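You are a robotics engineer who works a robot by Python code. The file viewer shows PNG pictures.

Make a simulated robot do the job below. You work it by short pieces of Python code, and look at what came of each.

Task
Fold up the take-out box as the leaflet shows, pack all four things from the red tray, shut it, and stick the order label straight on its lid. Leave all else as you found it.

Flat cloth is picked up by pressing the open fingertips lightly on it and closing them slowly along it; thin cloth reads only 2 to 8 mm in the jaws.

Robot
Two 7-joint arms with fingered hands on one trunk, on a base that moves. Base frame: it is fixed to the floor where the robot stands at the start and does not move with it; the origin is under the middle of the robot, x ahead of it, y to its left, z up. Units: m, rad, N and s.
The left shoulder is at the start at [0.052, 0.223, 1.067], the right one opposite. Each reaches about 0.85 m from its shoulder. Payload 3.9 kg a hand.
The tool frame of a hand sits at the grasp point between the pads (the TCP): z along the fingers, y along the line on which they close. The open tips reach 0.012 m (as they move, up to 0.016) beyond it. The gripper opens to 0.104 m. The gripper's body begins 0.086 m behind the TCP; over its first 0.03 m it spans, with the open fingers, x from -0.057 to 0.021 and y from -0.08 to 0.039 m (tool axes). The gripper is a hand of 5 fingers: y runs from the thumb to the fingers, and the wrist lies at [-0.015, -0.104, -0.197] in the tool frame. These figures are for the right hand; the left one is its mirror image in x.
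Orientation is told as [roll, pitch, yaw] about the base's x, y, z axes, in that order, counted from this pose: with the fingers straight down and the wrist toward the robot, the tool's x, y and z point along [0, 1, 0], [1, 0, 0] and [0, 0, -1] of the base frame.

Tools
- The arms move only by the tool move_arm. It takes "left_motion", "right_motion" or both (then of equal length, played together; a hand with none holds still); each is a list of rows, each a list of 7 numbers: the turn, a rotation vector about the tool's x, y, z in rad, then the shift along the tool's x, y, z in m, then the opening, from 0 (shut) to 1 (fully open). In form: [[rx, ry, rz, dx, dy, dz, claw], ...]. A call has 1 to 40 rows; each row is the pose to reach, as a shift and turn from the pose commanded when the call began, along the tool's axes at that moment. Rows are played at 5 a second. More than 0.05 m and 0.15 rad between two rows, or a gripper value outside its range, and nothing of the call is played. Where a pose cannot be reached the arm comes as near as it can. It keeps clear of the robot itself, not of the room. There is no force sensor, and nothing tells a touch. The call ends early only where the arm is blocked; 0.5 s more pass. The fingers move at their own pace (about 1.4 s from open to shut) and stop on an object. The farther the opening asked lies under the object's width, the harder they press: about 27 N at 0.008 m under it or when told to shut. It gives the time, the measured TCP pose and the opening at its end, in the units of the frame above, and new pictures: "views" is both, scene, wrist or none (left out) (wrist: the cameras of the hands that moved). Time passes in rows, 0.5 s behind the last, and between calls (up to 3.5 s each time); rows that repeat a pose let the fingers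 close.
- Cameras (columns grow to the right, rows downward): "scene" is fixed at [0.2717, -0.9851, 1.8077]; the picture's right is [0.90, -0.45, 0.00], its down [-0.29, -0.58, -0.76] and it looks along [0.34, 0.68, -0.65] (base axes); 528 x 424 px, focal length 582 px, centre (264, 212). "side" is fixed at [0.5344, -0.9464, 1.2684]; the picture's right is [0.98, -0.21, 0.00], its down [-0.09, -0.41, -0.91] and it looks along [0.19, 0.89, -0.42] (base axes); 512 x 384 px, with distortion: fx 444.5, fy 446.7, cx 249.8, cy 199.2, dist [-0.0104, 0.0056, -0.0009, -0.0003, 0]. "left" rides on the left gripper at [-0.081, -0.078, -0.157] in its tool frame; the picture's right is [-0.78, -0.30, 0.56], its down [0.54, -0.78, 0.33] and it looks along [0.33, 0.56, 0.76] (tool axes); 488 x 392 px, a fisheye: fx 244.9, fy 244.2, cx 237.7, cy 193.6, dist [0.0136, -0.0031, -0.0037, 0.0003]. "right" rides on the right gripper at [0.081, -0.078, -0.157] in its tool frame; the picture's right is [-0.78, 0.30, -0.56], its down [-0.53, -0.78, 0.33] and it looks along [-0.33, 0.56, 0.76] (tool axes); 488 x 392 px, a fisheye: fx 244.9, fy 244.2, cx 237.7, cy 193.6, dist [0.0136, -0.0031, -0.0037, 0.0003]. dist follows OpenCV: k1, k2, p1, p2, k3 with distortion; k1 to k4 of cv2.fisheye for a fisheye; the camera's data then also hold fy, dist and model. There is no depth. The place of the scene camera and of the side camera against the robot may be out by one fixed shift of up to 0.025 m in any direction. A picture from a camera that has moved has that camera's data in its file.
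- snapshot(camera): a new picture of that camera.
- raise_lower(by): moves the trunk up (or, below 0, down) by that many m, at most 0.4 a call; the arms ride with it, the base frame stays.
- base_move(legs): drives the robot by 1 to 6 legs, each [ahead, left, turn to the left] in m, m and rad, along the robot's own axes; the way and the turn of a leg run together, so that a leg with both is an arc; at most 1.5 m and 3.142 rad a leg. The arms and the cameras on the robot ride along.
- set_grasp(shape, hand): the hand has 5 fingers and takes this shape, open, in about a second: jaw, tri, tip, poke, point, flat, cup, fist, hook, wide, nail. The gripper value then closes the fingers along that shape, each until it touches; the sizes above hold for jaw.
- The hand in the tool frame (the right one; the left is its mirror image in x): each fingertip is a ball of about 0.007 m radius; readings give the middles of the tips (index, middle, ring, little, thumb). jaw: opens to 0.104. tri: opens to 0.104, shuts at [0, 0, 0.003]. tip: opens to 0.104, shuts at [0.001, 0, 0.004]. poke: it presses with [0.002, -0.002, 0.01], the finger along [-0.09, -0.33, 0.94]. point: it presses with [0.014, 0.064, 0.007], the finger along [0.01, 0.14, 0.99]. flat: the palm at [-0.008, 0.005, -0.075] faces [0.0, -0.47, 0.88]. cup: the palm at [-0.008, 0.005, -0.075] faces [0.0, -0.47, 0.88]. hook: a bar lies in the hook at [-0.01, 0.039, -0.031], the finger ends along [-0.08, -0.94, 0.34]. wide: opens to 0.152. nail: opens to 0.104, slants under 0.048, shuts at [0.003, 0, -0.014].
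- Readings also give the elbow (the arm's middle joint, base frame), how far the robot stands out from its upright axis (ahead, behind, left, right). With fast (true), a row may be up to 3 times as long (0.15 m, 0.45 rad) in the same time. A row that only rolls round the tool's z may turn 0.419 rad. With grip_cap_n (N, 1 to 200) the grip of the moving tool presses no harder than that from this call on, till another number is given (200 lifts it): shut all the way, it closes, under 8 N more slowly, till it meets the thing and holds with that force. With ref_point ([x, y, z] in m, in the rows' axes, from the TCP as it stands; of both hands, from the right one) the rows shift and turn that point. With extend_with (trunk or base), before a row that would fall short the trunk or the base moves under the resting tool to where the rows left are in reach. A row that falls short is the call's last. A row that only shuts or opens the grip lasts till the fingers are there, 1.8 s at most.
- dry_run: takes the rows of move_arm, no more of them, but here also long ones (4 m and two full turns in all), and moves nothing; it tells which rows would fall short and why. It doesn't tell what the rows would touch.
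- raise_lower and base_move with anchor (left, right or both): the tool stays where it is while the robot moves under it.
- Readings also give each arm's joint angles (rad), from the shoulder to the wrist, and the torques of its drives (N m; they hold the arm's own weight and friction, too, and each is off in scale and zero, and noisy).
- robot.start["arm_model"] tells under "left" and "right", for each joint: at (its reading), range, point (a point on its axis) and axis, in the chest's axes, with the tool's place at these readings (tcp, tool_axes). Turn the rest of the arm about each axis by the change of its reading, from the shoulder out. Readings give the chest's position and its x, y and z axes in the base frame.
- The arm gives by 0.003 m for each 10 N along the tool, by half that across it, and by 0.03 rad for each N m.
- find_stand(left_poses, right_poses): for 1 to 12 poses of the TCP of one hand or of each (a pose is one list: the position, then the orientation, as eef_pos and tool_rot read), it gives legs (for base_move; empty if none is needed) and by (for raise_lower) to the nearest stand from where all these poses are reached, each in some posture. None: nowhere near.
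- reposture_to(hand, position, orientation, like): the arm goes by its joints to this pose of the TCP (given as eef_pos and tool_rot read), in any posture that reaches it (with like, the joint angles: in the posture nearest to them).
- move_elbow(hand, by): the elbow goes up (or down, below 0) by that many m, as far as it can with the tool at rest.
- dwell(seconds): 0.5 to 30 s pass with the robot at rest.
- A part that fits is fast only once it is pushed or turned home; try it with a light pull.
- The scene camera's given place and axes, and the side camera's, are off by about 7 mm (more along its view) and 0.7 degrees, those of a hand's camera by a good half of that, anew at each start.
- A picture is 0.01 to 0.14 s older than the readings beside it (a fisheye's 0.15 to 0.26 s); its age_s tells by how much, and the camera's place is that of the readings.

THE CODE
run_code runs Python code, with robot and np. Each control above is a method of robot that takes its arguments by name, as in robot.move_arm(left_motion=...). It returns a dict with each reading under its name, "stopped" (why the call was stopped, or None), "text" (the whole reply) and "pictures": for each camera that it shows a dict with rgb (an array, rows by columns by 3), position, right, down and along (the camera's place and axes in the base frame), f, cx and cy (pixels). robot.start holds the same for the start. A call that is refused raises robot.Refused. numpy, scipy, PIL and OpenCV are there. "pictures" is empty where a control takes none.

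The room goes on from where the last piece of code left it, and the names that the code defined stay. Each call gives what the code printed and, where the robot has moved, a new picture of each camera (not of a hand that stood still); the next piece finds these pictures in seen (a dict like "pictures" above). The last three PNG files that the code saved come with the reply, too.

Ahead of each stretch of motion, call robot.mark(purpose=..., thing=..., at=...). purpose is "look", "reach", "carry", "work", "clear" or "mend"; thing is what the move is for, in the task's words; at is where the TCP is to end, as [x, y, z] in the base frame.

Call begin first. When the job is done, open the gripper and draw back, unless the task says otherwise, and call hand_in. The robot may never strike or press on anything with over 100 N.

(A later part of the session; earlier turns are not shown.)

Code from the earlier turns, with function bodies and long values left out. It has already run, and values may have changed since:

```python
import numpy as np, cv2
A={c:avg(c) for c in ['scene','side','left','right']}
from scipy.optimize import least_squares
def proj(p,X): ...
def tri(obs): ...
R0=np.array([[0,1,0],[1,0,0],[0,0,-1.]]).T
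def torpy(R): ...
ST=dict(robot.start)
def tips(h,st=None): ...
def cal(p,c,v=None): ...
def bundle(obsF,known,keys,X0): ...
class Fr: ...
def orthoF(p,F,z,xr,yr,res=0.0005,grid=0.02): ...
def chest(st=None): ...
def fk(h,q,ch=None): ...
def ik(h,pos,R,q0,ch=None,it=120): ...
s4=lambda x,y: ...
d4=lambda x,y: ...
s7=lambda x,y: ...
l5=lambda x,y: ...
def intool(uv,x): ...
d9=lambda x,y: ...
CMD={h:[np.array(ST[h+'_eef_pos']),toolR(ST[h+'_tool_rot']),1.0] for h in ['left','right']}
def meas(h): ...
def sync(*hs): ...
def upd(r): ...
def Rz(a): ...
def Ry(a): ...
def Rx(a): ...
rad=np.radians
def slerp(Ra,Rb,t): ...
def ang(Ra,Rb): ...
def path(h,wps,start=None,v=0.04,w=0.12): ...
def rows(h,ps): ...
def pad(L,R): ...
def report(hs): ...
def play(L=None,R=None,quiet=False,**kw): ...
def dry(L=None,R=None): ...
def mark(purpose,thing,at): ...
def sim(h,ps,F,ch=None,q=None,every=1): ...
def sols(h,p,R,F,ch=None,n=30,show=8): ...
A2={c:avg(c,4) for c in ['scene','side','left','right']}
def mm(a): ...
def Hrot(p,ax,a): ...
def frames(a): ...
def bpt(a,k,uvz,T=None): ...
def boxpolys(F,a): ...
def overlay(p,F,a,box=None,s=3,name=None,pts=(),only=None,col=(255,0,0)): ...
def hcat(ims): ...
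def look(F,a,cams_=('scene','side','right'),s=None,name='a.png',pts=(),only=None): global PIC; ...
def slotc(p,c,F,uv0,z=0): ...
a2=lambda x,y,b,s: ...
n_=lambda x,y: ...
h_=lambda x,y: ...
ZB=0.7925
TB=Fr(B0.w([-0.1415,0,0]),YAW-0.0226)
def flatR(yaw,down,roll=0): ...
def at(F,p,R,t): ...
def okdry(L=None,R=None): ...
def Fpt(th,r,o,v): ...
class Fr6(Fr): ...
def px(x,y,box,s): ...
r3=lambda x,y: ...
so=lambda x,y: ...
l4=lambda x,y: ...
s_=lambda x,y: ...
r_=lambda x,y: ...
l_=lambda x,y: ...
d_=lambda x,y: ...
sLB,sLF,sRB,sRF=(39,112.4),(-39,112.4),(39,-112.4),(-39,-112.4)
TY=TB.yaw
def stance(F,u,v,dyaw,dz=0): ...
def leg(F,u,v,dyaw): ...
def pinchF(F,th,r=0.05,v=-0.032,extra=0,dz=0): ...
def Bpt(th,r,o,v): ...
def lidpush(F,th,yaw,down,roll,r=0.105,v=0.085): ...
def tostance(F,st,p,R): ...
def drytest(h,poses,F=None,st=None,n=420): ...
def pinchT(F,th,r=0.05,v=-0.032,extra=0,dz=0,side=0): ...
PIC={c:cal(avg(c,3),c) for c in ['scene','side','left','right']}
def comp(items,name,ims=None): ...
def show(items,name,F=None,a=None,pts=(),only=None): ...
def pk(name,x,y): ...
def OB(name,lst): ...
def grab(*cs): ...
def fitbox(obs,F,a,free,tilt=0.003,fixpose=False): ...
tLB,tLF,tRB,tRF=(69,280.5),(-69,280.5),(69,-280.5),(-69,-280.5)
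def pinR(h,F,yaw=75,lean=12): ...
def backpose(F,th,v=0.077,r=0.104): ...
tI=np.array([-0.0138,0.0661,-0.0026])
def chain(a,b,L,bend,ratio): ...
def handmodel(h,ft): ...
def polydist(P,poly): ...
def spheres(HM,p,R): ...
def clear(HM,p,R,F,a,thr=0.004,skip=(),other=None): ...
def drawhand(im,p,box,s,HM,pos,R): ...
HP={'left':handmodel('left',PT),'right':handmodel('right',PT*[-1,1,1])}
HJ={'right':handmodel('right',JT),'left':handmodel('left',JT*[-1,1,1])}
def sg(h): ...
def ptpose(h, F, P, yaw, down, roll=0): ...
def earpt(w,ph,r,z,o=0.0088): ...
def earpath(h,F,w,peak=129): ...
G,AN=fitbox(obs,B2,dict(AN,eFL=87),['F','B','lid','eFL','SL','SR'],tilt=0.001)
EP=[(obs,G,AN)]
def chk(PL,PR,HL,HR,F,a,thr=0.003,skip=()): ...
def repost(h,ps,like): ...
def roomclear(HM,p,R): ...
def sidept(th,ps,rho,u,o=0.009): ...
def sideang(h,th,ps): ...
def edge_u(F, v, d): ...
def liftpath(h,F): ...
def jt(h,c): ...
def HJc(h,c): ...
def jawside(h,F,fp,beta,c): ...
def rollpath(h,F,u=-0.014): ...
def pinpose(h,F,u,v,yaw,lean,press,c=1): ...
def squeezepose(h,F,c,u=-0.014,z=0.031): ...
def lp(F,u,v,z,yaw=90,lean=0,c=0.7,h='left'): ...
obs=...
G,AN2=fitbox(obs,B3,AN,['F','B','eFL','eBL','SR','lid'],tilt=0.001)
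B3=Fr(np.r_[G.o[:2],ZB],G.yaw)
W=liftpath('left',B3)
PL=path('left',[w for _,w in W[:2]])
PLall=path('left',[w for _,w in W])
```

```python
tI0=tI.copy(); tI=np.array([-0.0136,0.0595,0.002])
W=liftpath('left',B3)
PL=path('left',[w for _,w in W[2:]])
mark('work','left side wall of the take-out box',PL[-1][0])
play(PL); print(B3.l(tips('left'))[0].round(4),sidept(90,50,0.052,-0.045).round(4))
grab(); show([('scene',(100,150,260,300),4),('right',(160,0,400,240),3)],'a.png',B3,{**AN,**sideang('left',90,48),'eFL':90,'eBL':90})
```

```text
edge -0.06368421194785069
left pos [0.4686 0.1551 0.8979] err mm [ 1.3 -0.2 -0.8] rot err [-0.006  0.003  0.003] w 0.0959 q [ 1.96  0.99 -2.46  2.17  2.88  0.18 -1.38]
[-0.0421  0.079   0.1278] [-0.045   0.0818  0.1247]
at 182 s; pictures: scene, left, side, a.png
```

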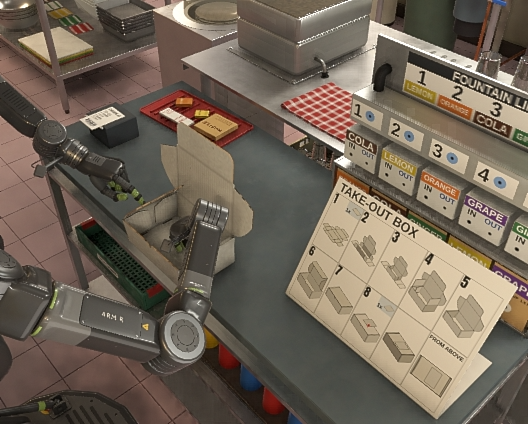

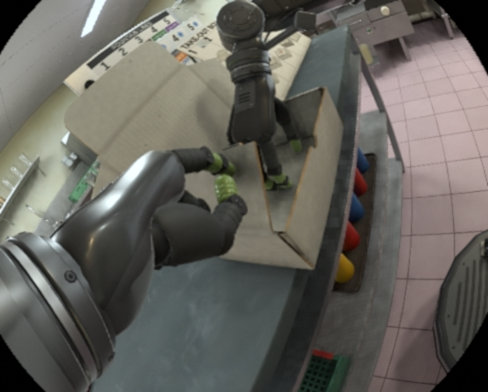

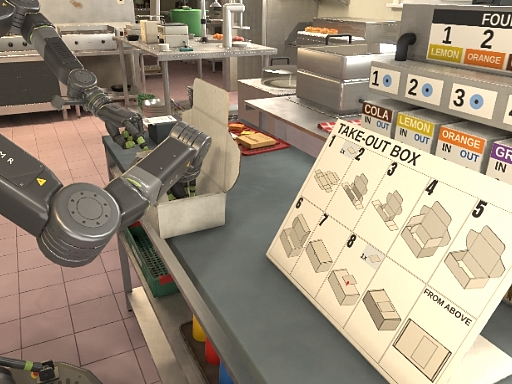

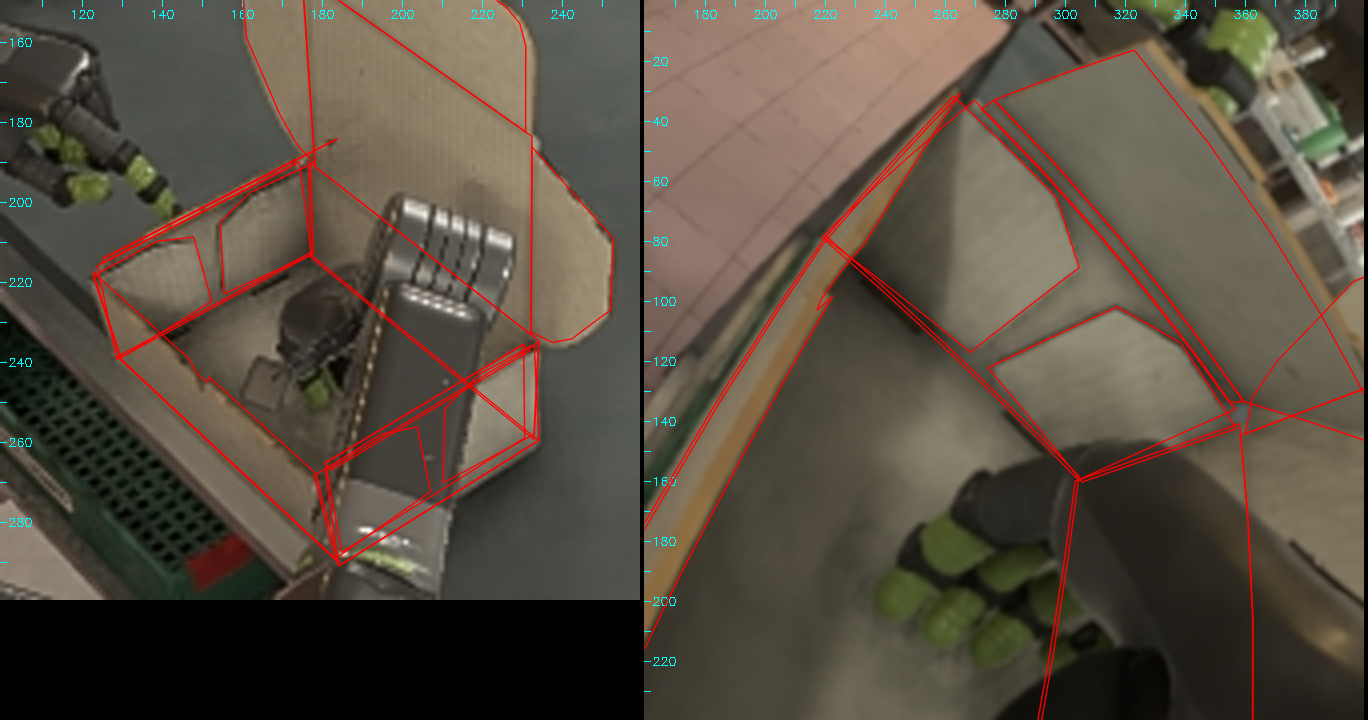

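```python
tI=tI0.copy()
Wr=[ptpose('left',B3,sidept(th,ps,0.052,u),yw,dn)+(0.03,) for th,ps,u,yw,dn in [(86,34,-0.045,-58,24),(72,24,-0.045,-61,24),(58,14,-0.04,-65,24),(44,6,-0.03,-70,24)]]
PL=path('left',Wr); print(okdry(PL)); q0=sim('left',PL,B3,every=2)
W=rollpath('left',B3)
st_=jawside('left',B3,sidept(45,6,.058,-0.014)+[0,0,0.016],46,1)
q1,e,pts=ik('left',st_[0],st_[1],[0.6,0.6,-0.3,1.0,2.1,-1.5,-1.7]); print(q1.round(2),TB.l(pts[[3,5]]).round(3))
print([roomclear(HJ['left'],w[0],w[1])[1] for w in [st_]+[w for _,w in W[:3]]])
for (th,ps),w in W[3:]:
    a={**AN,**sideang('left',th,ps),'eFL':90,'eBL':90}
    print(ps,{k:v for k,v in clear(HJc('left',w[2]),w[0],w[1],B3,a,0.003,other=(HJc('right',.6),*CMD['right'][:2])).items() if k[-1]!='T'},{k:v for k,v in clear(HJc('right',.6),*CMD['right'][:2],B3,a,0.012).items() if k[:2]=='IL'},end=';')
```

```text
True
0 e0.000 [ 2.    1.09 -2.5   2.14  2.84  0.05 -1.41] tcp [-0.066  0.164  0.109] wr [-0.141  0.312  0.259] el [-0.279  0.522  0.428]
2 e0.000 [ 2.04  1.2  -2.52  2.06  2.83 -0.18 -1.5 ] tcp [-0.063  0.208  0.109] wr [-0.13   0.36   0.258] el [-0.312  0.541  0.42 ]
4 e0.000 [ 1.93  1.27 -2.42  1.9   2.84 -0.4  -1.62] tcp [-0.053  0.25   0.094] wr [-0.11   0.406  0.244] el [-0.326  0.549  0.401]
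6 e0.000 [ 1.66  1.26 -2.17  1.69  2.84 -0.62 -1.73] tcp [-0.038  0.283  0.068] wr [-0.081  0.444  0.217] el [-0.318  0.546  0.376]
[ 0.55  0.69 -0.28  1.07  2.18 -1.64 -1.63] [[-0.248  0.412  0.166]
 [ 0.051  0.453  0.137]]
[np.float64(0.056), np.float64(0.053), np.float64(0.08), np.float64(0.114)]
38 {} {};55 {} {};72 {} {};88 {} {};104 {} {};120 {} {};135 {} {};149 {} {};161 {} {};171 {} {};
at 182 s; pictures: scene, side
```

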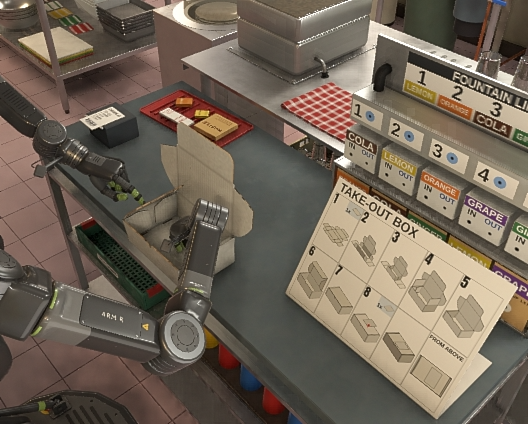

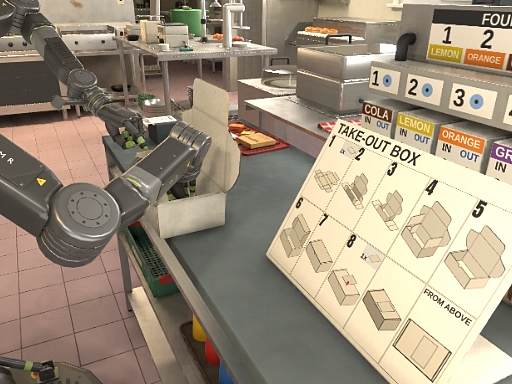

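```python
mark('clear','left side wall of the take-out box',PL[-1][0])
r=play(PL)
q0=np.array(ST['left_joint angles']); ok=not r['stopped']
for t in np.linspace(0,1,8):
    p,R,pts,_=fk('left',q0+(q1-q0)*t); c=clear(HJ['left'],p,R,B3,{**AN,**sideang('left',60,19)},0.005); rc=roomclear(HJ['left'],p,R)[1]
    if c or rc<0.02: print(t,c,rc); ok=False
if ok:
    mark('reach','left side wall of the take-out box',st_[0])
    r=upd(robot.set_grasp(shape='jaw',hand='left')); CMD['left'][2]=1
    repost('left',st_,q1)
    PL=path('left',[W[0][1]+(0.012,)]+[w+(0.016,) for _,w in W[1:10]],w=0.1)
    if okdry(PL):
        mark('work','left side wall of the take-out box',PL[-1][0])
        play(PL); print(B3.l(tips('left')).round(4))
        grab(); show([('scene',(100,150,260,300),3),('right',(160,0,400,240),3),('left',(120,60,360,330),2)],'a.png',B3,{**AN,**sideang('left',90,135),'eFL':90,'eBL':90},only=['base','SL','IL','F'])
```

```text
left pos [0.4555 0.3059 0.8602] err mm [ 1.4  1.8 -0.2] rot err [-0.005 -0.003  0.004] w 0.0959 q [ 1.47  1.28 -1.92  1.69  2.7  -0.64 -1.62]
0.2857142857142857 {'IL:indexT': 5} 0.166
0.42857142857142855 {'IL:indexM': 4, 'IL:indexT': -7, 'IL:middleM': 3, 'IL:middleT': -8, 'IL:ringT': -7} 0.162
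0.5714285714285714 {'IL:indexT': -5, 'IL:middleT': -3, 'IL:ringT': -1} 0.15
0.7142857142857142 {'IL:indexT': -3, 'IL:middleT': -5, 'IL:ringT': -1} 0.126
at 184 s; pictures: scene, left, side
```

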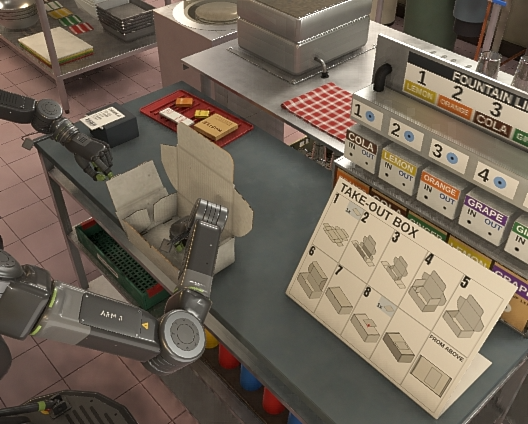

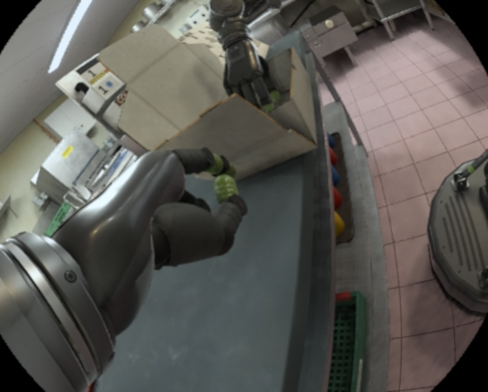

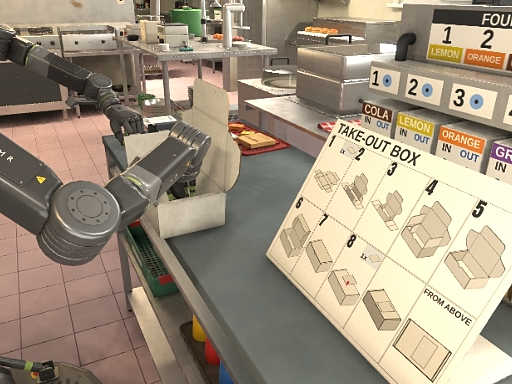

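```python
mark('reach','left side wall of the take-out box',st_[0])
r=upd(robot.move_elbow(hand='left',by=-0.16)); report(['left'])
r=upd(robot.set_grasp(shape='jaw',hand='left')); CMD['left'][2]=1
mid=jawside('left',B3,sidept(47,7,.058,-0.014)+[0,0,0.016],44,0.9)
PL=path('left',[mid+(0.02,),W[0][1]+(0.012,)]+[w+(0.016,) for _,w in W[1:10]],w=0.12)
for p,R,c in PL[:7]: print(clear(HJc('left',c),p,R,B3,{**AN,**sideang('left',60,19)},0.005),end=' ')
if okdry(PL):
    mark('work','left side wall of the take-out box',PL[-1][0])
    play(PL); print(B3.l(tips('left')).round(4))
    grab(); show([('scene',(100,150,260,300),3),('right',(160,0,400,240),3),('left',(120,60,360,330),2)],'a.png',B3,{**AN,**sideang('left',90,135),'eFL':90,'eBL':90},only=['base','SL','IL','F'])
```

```text
left pos [0.4555 0.3064 0.8598] err mm [ 1.4  2.3 -0.6] rot err [-0.003  0.001  0.003] w 0.0959 q [ 0.25  0.93 -0.19  1.69  1.81 -1.16 -1.1 ]
{} {} {} {} {} {} {} left pos [0.5279 0.1353 0.8405] err mm [ 1.3  1.2 -0.2] rot err [-0.002  0.     0.002] w 0.0432 q [ 0.69  0.55 -0.65  1.55  1.53 -1.29 -1.01]
[[-0.0184  0.0709  0.0512]
 [-0.0012  0.0689  0.0511]
 [ 0.0148  0.0727  0.0549]
 [ 0.0297  0.0759  0.0668]
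 [-0.0122  0.1235  0.0388]]
at 194 s; pictures: scene, left, side, a.png
```

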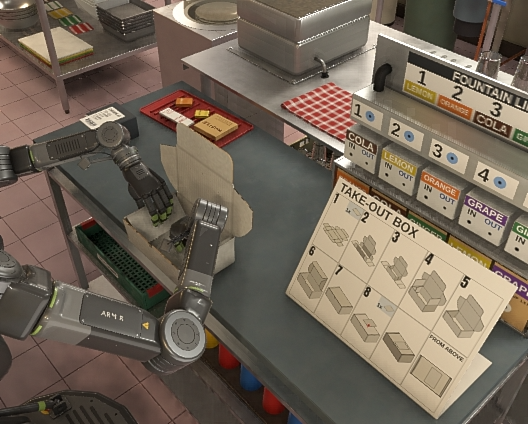

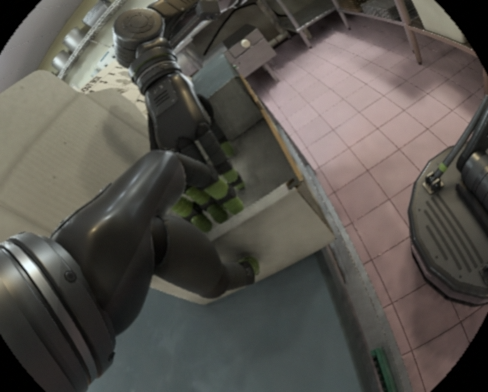

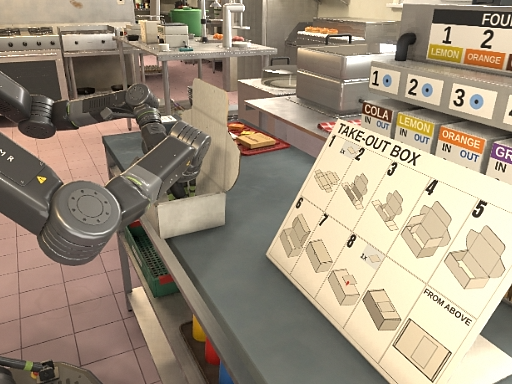

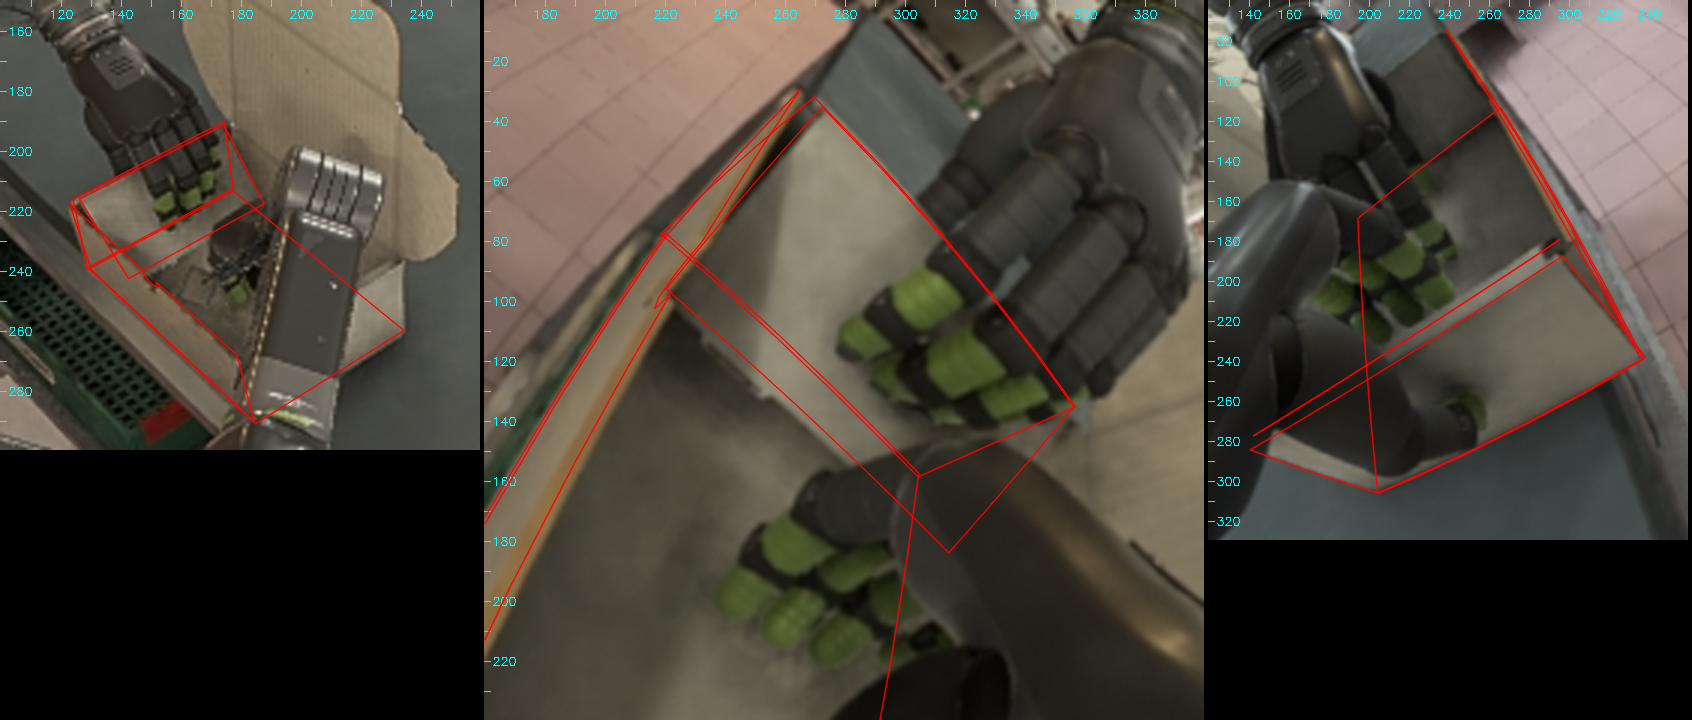

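```python
PL=path('left',[w+(0.01,) for _,w in W[10:]]+[squeezepose('left',B3,0.11,z=0.033)+(0.004,),squeezepose('left',B3,0.04,z=0.033)],w=0.08)
PL+=[PL[-1]]*2
mark('work','left side wall of the take-out box',PL[-1][0])
play(PL); print(B3.l(tips('left')).round(4))
PL=[squeezepose('left',B3,0.15,z=0.036),squeezepose('left',B3,0.35,z=0.042),squeezepose('left',B3,0.5,z=0.055)]
mark('clear','left side wall of the take-out box',PL[-1][0])
play(PL+[PL[-1]])
AN.update(SL=90,TL=90,IL=90,eFL=90,eBL=90)
grab(); show([('right',(180,0,380,200),4),('left',(130,100,360,320),3)],'a.png',B3,AN,only=['base','SL','IL','F'])
```

```text
left pos [0.5245 0.147  0.8304] err mm [ 2.1 -2.   1.9] rot err [-0.01  -0.003  0.004] w 0.0242 q [ 0.78  0.55 -0.76  1.57  1.37 -1.37 -0.87]
[[-0.0186  0.0925  0.0354]
 [-0.0013  0.0911  0.0348]
 [ 0.0162  0.0927  0.0383]
 [ 0.0304  0.0948  0.05  ]
 [-0.0139  0.1232  0.037 ]]
left pos [0.5236 0.1504 0.8479] err mm [ 1.2  1.4 -2.6] rot err [-0.001  0.001  0.004] w 0.0516 q [ 0.8   0.56 -0.75  1.61  1.38 -1.4  -0.84]
at 199 s; pictures: scene, left, side, a.png
```

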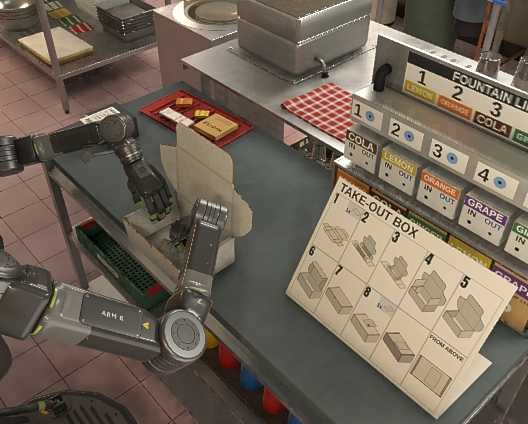

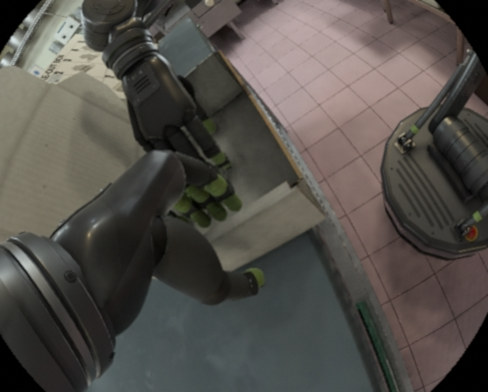

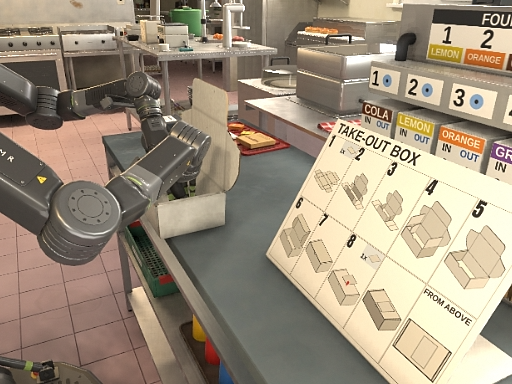

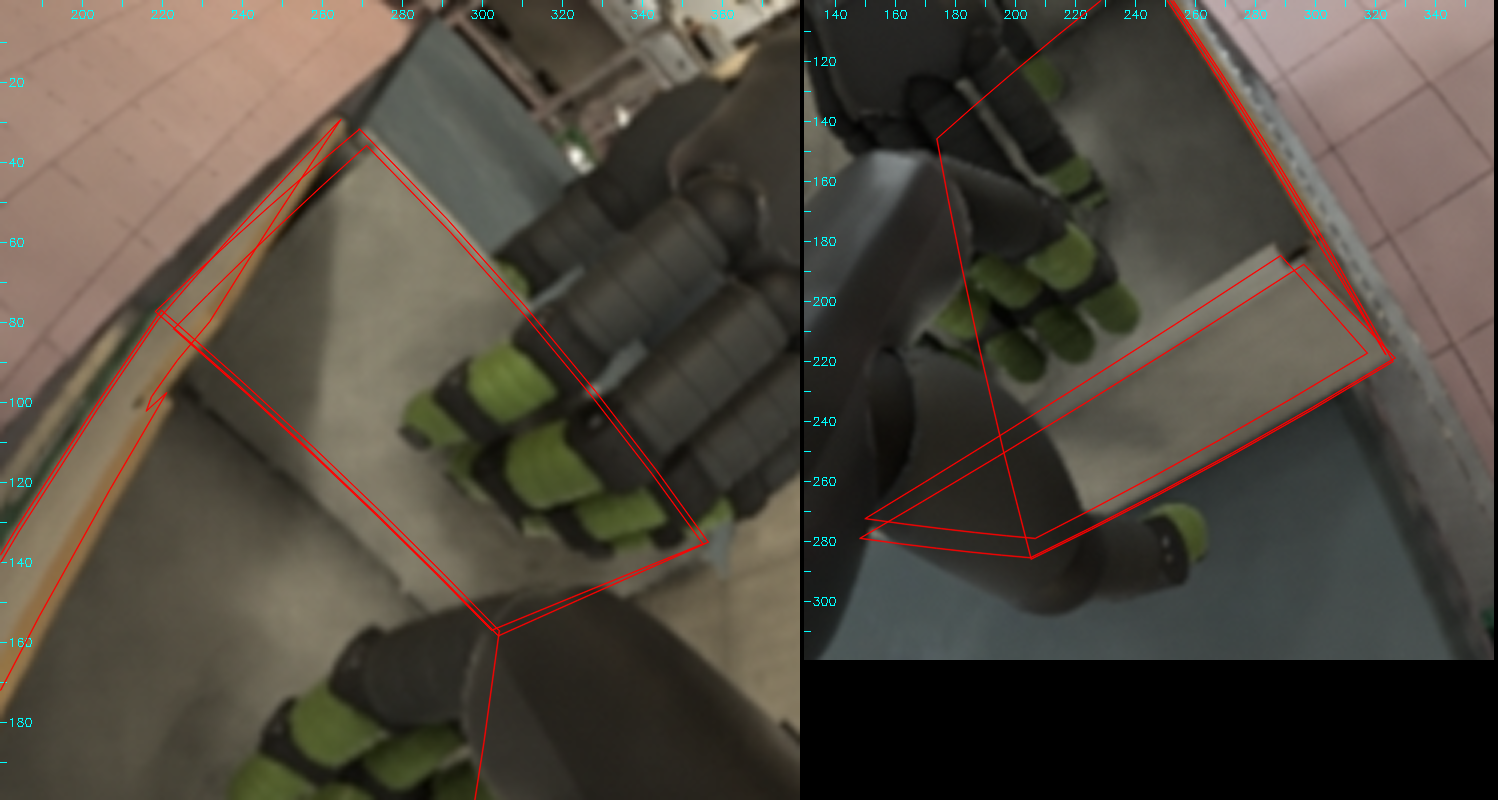

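```python
def sq2(c,v,z): 
    p,R,c=squeezepose('left',B3,c,z=z); return (p+B3.R@[0,v-0.1155,0],R,c)
PL=path('left',[sq2(0.42,0.1045,0.027)+(0.01,)])+[sq2(0.33,0.1045,0.027),sq2(0.25,0.1075,0.027),sq2(0.17,0.111,0.027),sq2(0.09,0.114,0.027),sq2(0.0,0.115,0.027)]
mark('mend','left side wall of the take-out box',PL[-1][0])
play(PL+[PL[-1]]*3); print(B3.l(tips('left')).round(4))
grab('right','left'); show([('right',(180,0,380,200),4),('left',(130,100,360,320),3)],'a.png',B3,AN,only=['base','SL','IL','F'])
```

```text
left pos [0.5237 0.1491 0.8203] err mm [ 1.2  0.6 -2.2] rot err [-0.005  0.003 -0.002] w 0.0115 q [ 0.77  0.55 -0.76  1.56  1.36 -1.36 -0.89]
[[-0.0173  0.1035  0.0247]
 [-0.0015  0.1035  0.0251]
 [ 0.0144  0.1025  0.028 ]
 [ 0.0301  0.1043  0.04  ]
 [-0.0137  0.1226  0.0283]]
at 203 s; pictures: scene, left, side, a.png
```

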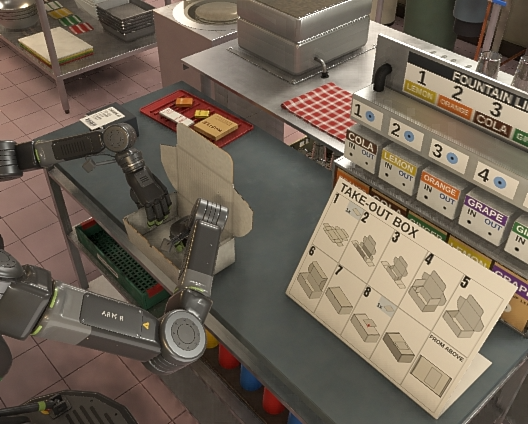

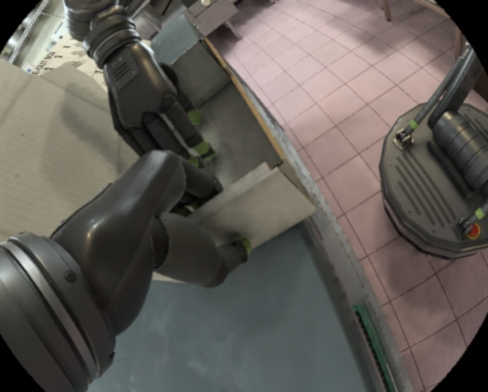

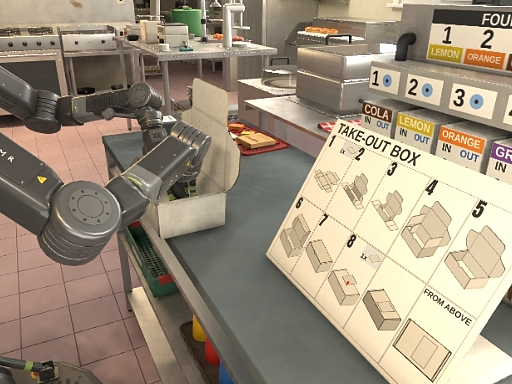

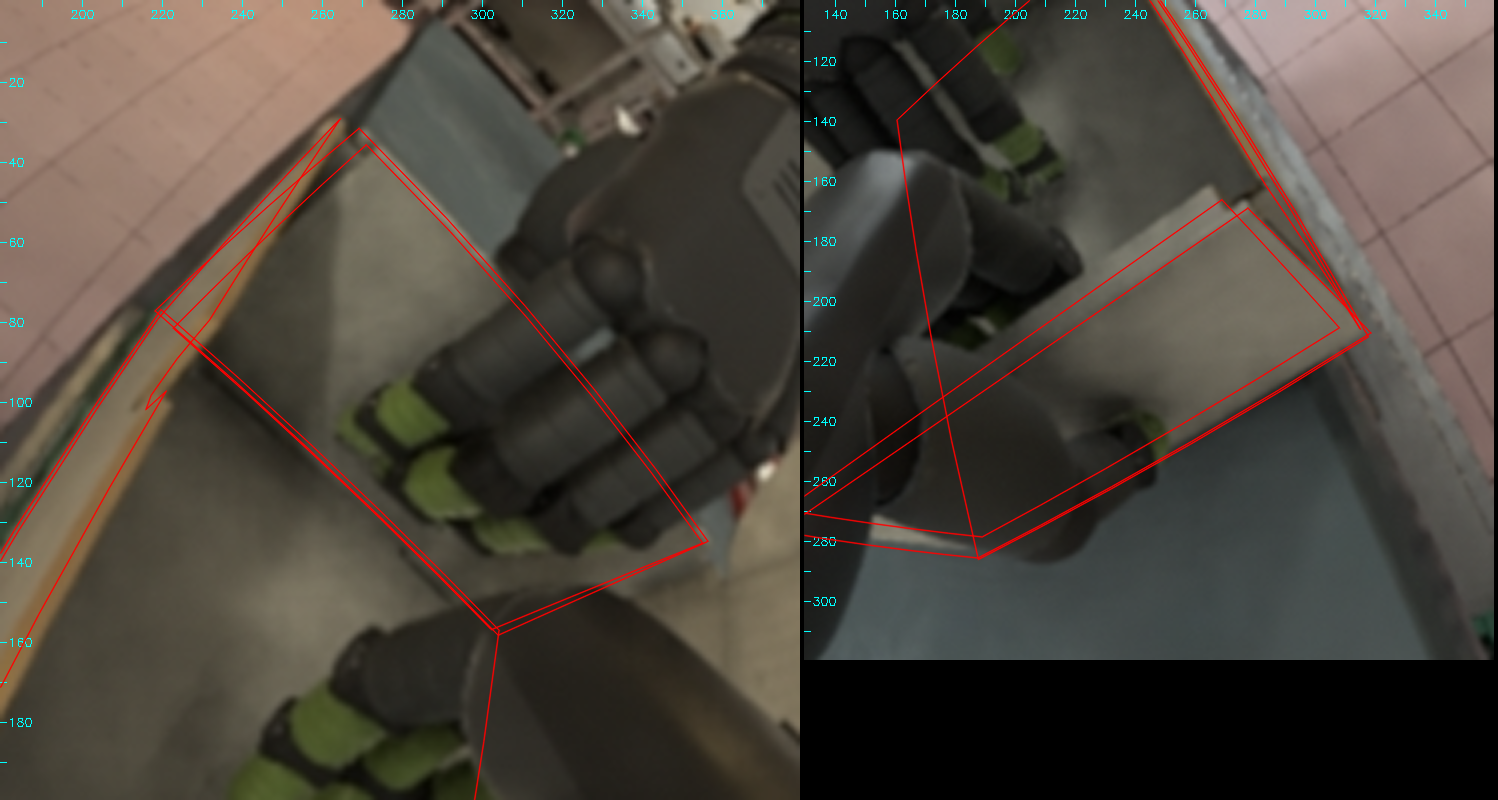

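```python
PIC['a_sc']=cal(A['scene'],'scene');PIC['a_sd']=cal(A['side'],'side');PIC['a_l']=cal(A['left'],'left');PIC['a2_l']=cal(A2['left'],'left');PIC['a2_r']=cal(A2['right'],'right');PIC['a_r']=cal(A['right'],'right')
show([('a_sc',(135,85,260,155),8),('a_sd',(192,115,295,160),8)],'a.png')
show([('a_l',(155,55,270,160),7),('a2_r',(55,25,185,115),7)],'b.png')
```

```text
at 203 s; pictures: a.png, b.png
```

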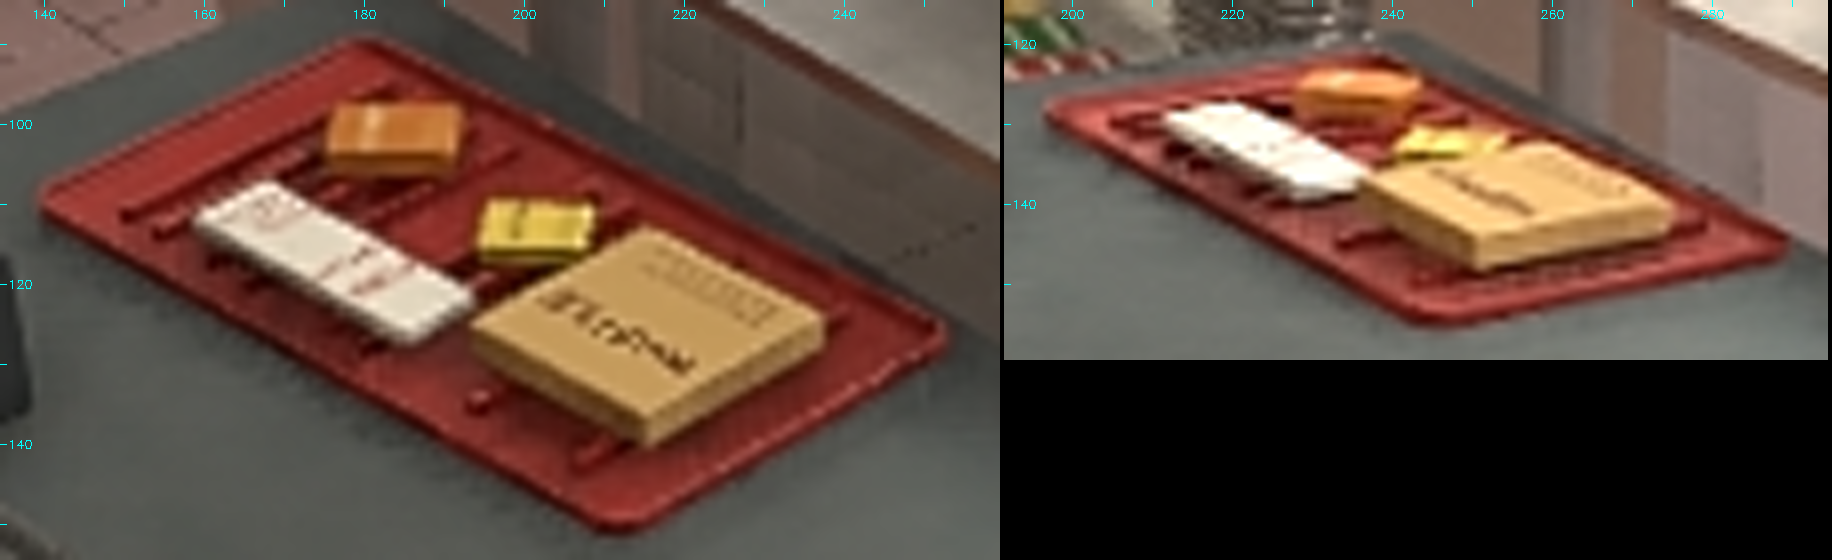

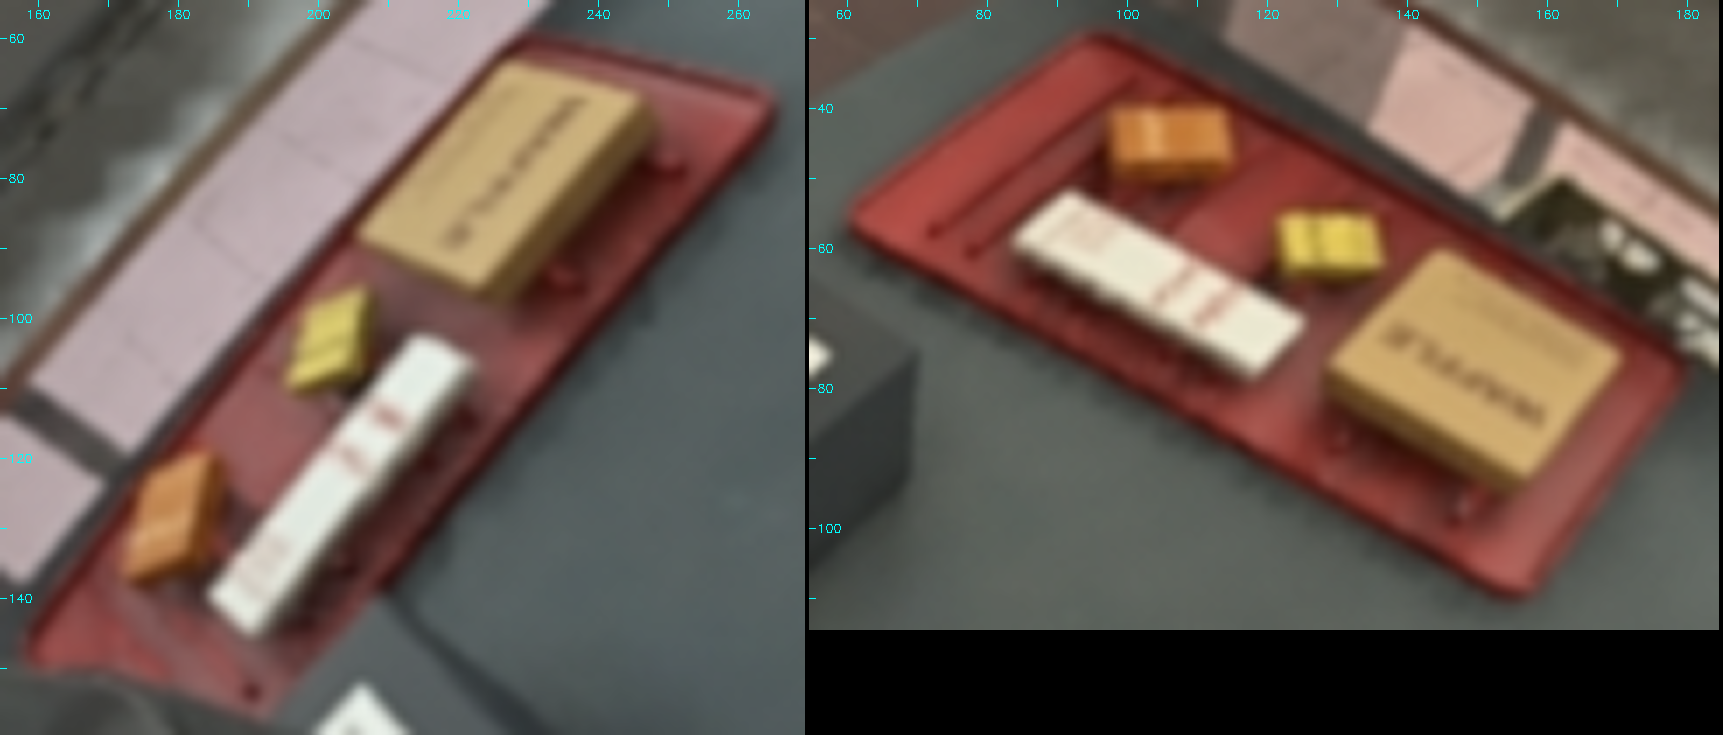

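```python
a_=lambda x,y:pk('a.png',x,y); b_=lambda x,y:pk('b.png',x,y)
IT={'waffle':[[a_(468,324),a_(1356,175),b_(484,293),b_(1325,366)],[a_(648,418),a_(1478,238),b_(642,98),b_(1524,475)],[a_(828,319),a_(1674,205),b_(510,58),b_(1623,355)],[a_(646,223),b_(352,231),b_(1442,247)]],
'white':[[a_(193,213),b_(255,637),b_(1010,240)],[a_(410,336),b_(474,360),b_(1256,378)],[a_(477,297),b_(421,332),b_(1307,321)],[a_(267,179),b_(207,597),b_(1070,188)]],
'orange':[[a_(325,149),b_(171,560),b_(1110,162)],[a_(455,152),b_(219,456),b_(1232,162)],[a_(464,102),b_(163,462),b_(1227,104)],[a_(332,102),b_(122,578),b_(1107,106)]],
'yellow':[[a_(476,247),b_(360,372),b_(1279,268)],[a_(590,247),b_(369,287),b_(1384,268)],[a_(598,199),b_(315,312),b_(1376,213)],[a_(484,198),b_(286,391),b_(1277,211)]]}
def fitrect(C,z0=0.025):
    P=np.array([TB.l(tri(c)[0]) for c in C]); d=P[1]-P[0]+P[2]-P[3]
    x0=np.r_[P.mean(0),np.arctan2(d[1],d[0]),np.linalg.norm(d)/2,np.linalg.norm(P[3]-P[0]+P[2]-P[1])/2]
    def cor(x): return np.array([x[:3]+Rz(x[3])@[a*x[4]/2,b*x[5]/2,0] for a,b in [(-1,-1),(1,-1),(1,1),(-1,1)]])
    s=least_squares(lambda x:np.ravel([proj(p,TB.w(X))-uv for X,c in zip(cor(x),C) for p,uv in c]),x0,loss='soft_l1')
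    return s.x,np.abs(s.fun).max()
ITEM={}
for k,C in IT.items():
    x,e=fitrect(C); ITEM[k]=x; print(k,x[:3].round(4),'long-axis heading',round(np.degrees(x[3]),1),'size',x[4:].round(4),'maxres',round(e,1))
print('tray corners',[TB.l(tri(c)[0]).round(3) for c in [[a_(38,205),a_(1043,112),b_(846,220)],[a_(615,530),a_(1450,322),b_(778,100),b_(1522,600)],[a_(952,332),a_(1792,243),b_(522,35),b_(1688,370)]]])
print('rib ends',[TB.l(tri(c)[0]).round(4) for c in [[a_(478,402),a_(1345,241),b_(562,278)],[a_(124,214),b_(252,692),b_(934,232)]]])
print('waffle bottom',TB.l(tri([a_(648,446),a_(1481,268)])[0]).round(4))
```

```text
waffle [0.456  0.3386 0.025 ] long-axis heading -84.3 size [0.0996 0.0991] maxres 1.1
white [0.3957 0.47   0.0188] long-axis heading -84.4 size [0.1303 0.0405] maxres 0.8
orange [0.4664 0.5279 0.0256] long-axis heading -46.1 size [0.0561 0.0357] maxres 1.8
yellow [0.4698 0.4328 0.02  ] long-axis heading -43.9 size [0.0463 0.0351] maxres 1.6
tray corners [array([0.34 , 0.607, 0.004]), array([0.379, 0.255, 0.002]), array([0.555, 0.272, 0.006])]
rib ends [array([0.3867, 0.359 , 0.0071]), array([0.3427, 0.5473, 0.0255])]
waffle bottom [0.4165 0.2902 0.0078]
at 203 s; pictures: none, as the robot has not moved
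```

```python
B4=Fr(TB.w([0.125,0.04,0]),TY+rad(-2))
def xf(Fa,Fb,p,R): return Fb.w(Fa.l(p)),Fb.R@Fa.R.T@R
p,R,c=CMD['right']
park=(TB.w([-0.03,-0.2,0.15]),Rz(TY+rad(60))@R0,0.6)
PR=path('right',[(p+[0,0,0.03],R,c,0.02),(B3.w([-0.01,-0.04,0.115]),R,c,0.04),park+(0.035,)])
p,R,c=CMD['left']; p2,R2=xf(B3,B4,p+[0,0,0.001],R)
PL=[(p,R,0)]*5+path('left',[(p2,R2,0,0.016)])
PL+=[(p2,R2,0)]+[(p2+[0,0,z],R2,c) for z,c in [(0.002,0.2),(0.006,0.4),(0.025,0.5),(0.06,0.5),(0.1,0.5)]]
if okdry(PL,PR):
    mark('carry','take-out box',p2)
    play(PL,PR)
    grab(); show([('scene',(130,100,290,290),4),('side',(130,60,270,240),4),('left',(100,0,400,330),2)],'a.png',B4,AN)
```

```text
left pos [0.5765 0.2347 0.9207] err mm [ 0.3  2.3 -2.8] rot err [-0.003  0.008  0.006] w 0.0502 q [ 1.04  0.55 -0.68  1.27  1.51 -1.62 -1.07]
right pos [ 0.5252 -0.1472  0.9434] err mm [-1.4  1.   0.9] rot err [-0.     0.002  0.003] w 0.0621 q [ 0.75  0.96 -0.62  2.13  1.38 -1.32 -0.18]
at 208 s; pictures: scene, right, left, side, a.png
```

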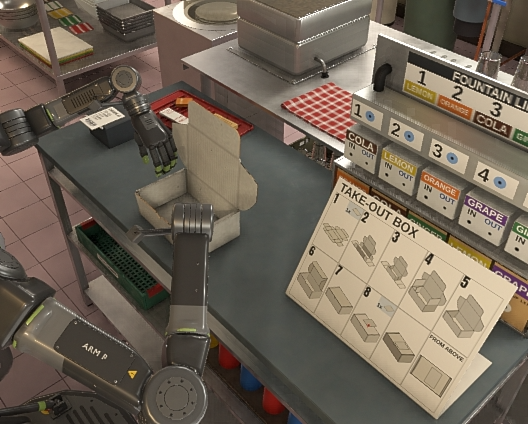

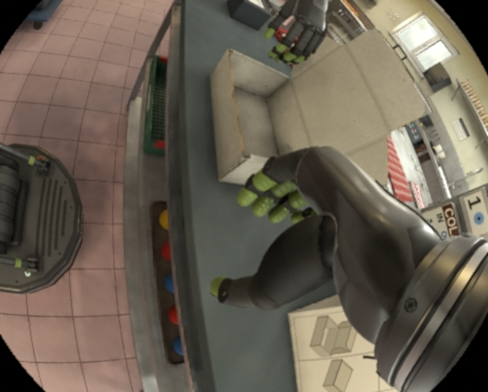

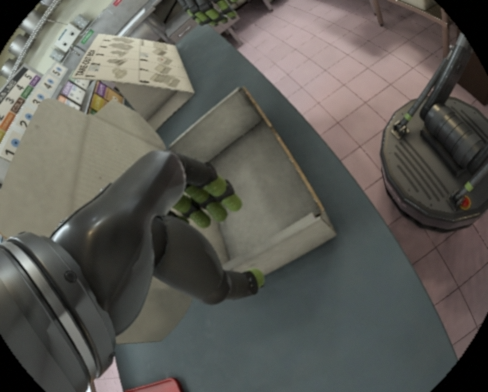

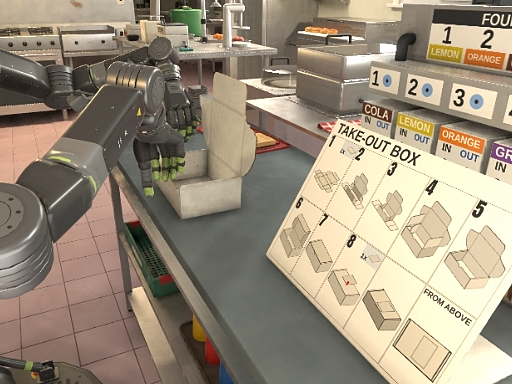

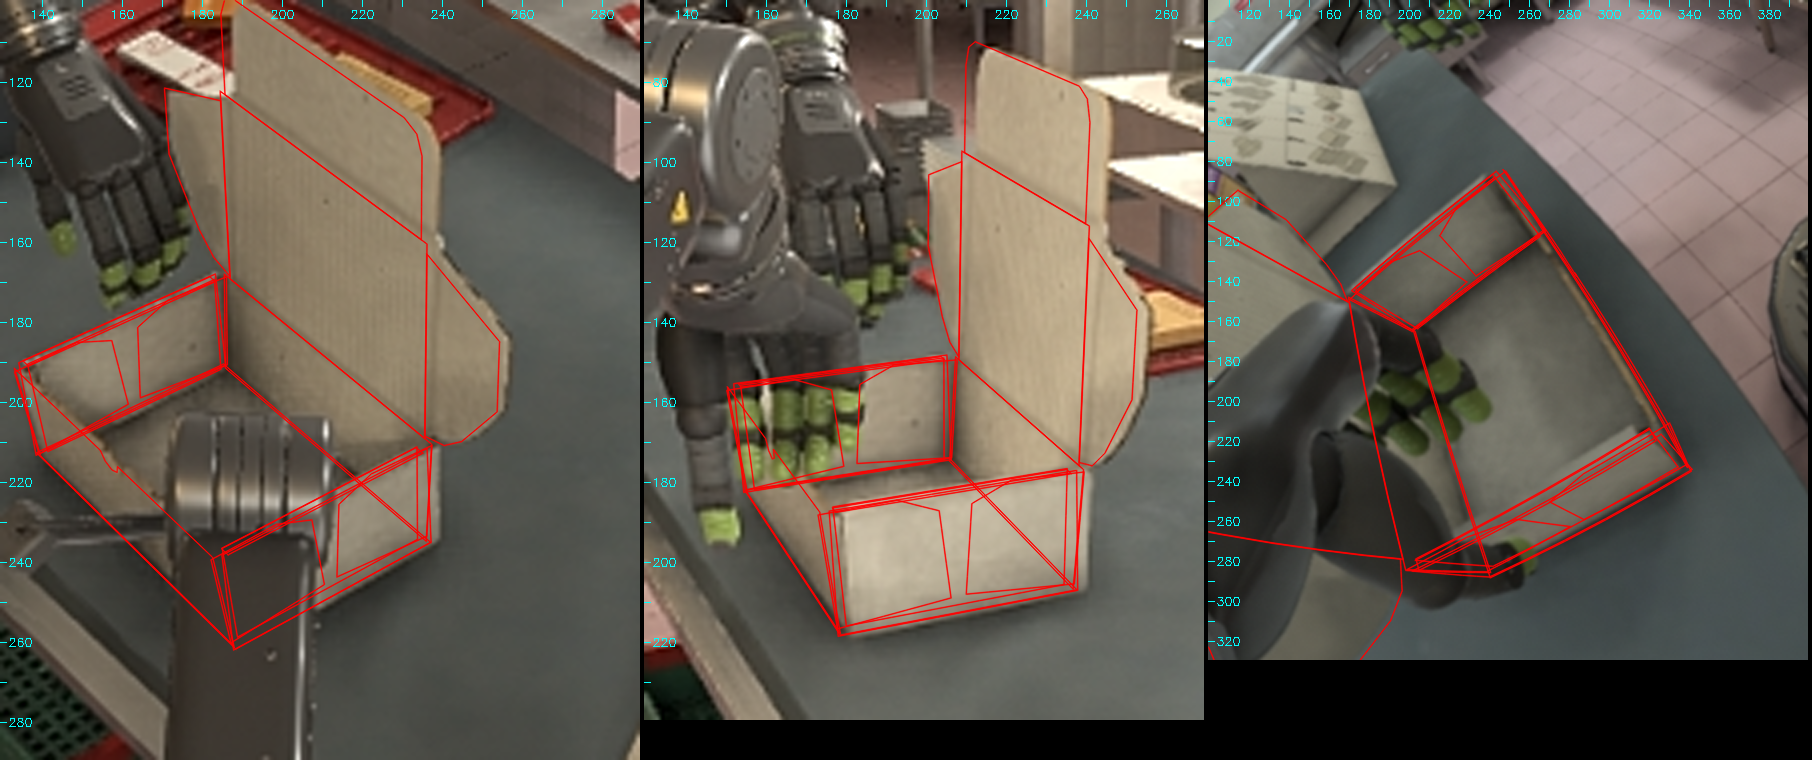

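```python
show([('right',(200,30,320,200),5),('left',(150,70,350,300),4)],'a.png'); show([('scene',(125,95,270,275),4),('side',(140,60,270,230),4)],'b.png')
```

```text
at 208 s; pictures: a.png, b.png
```

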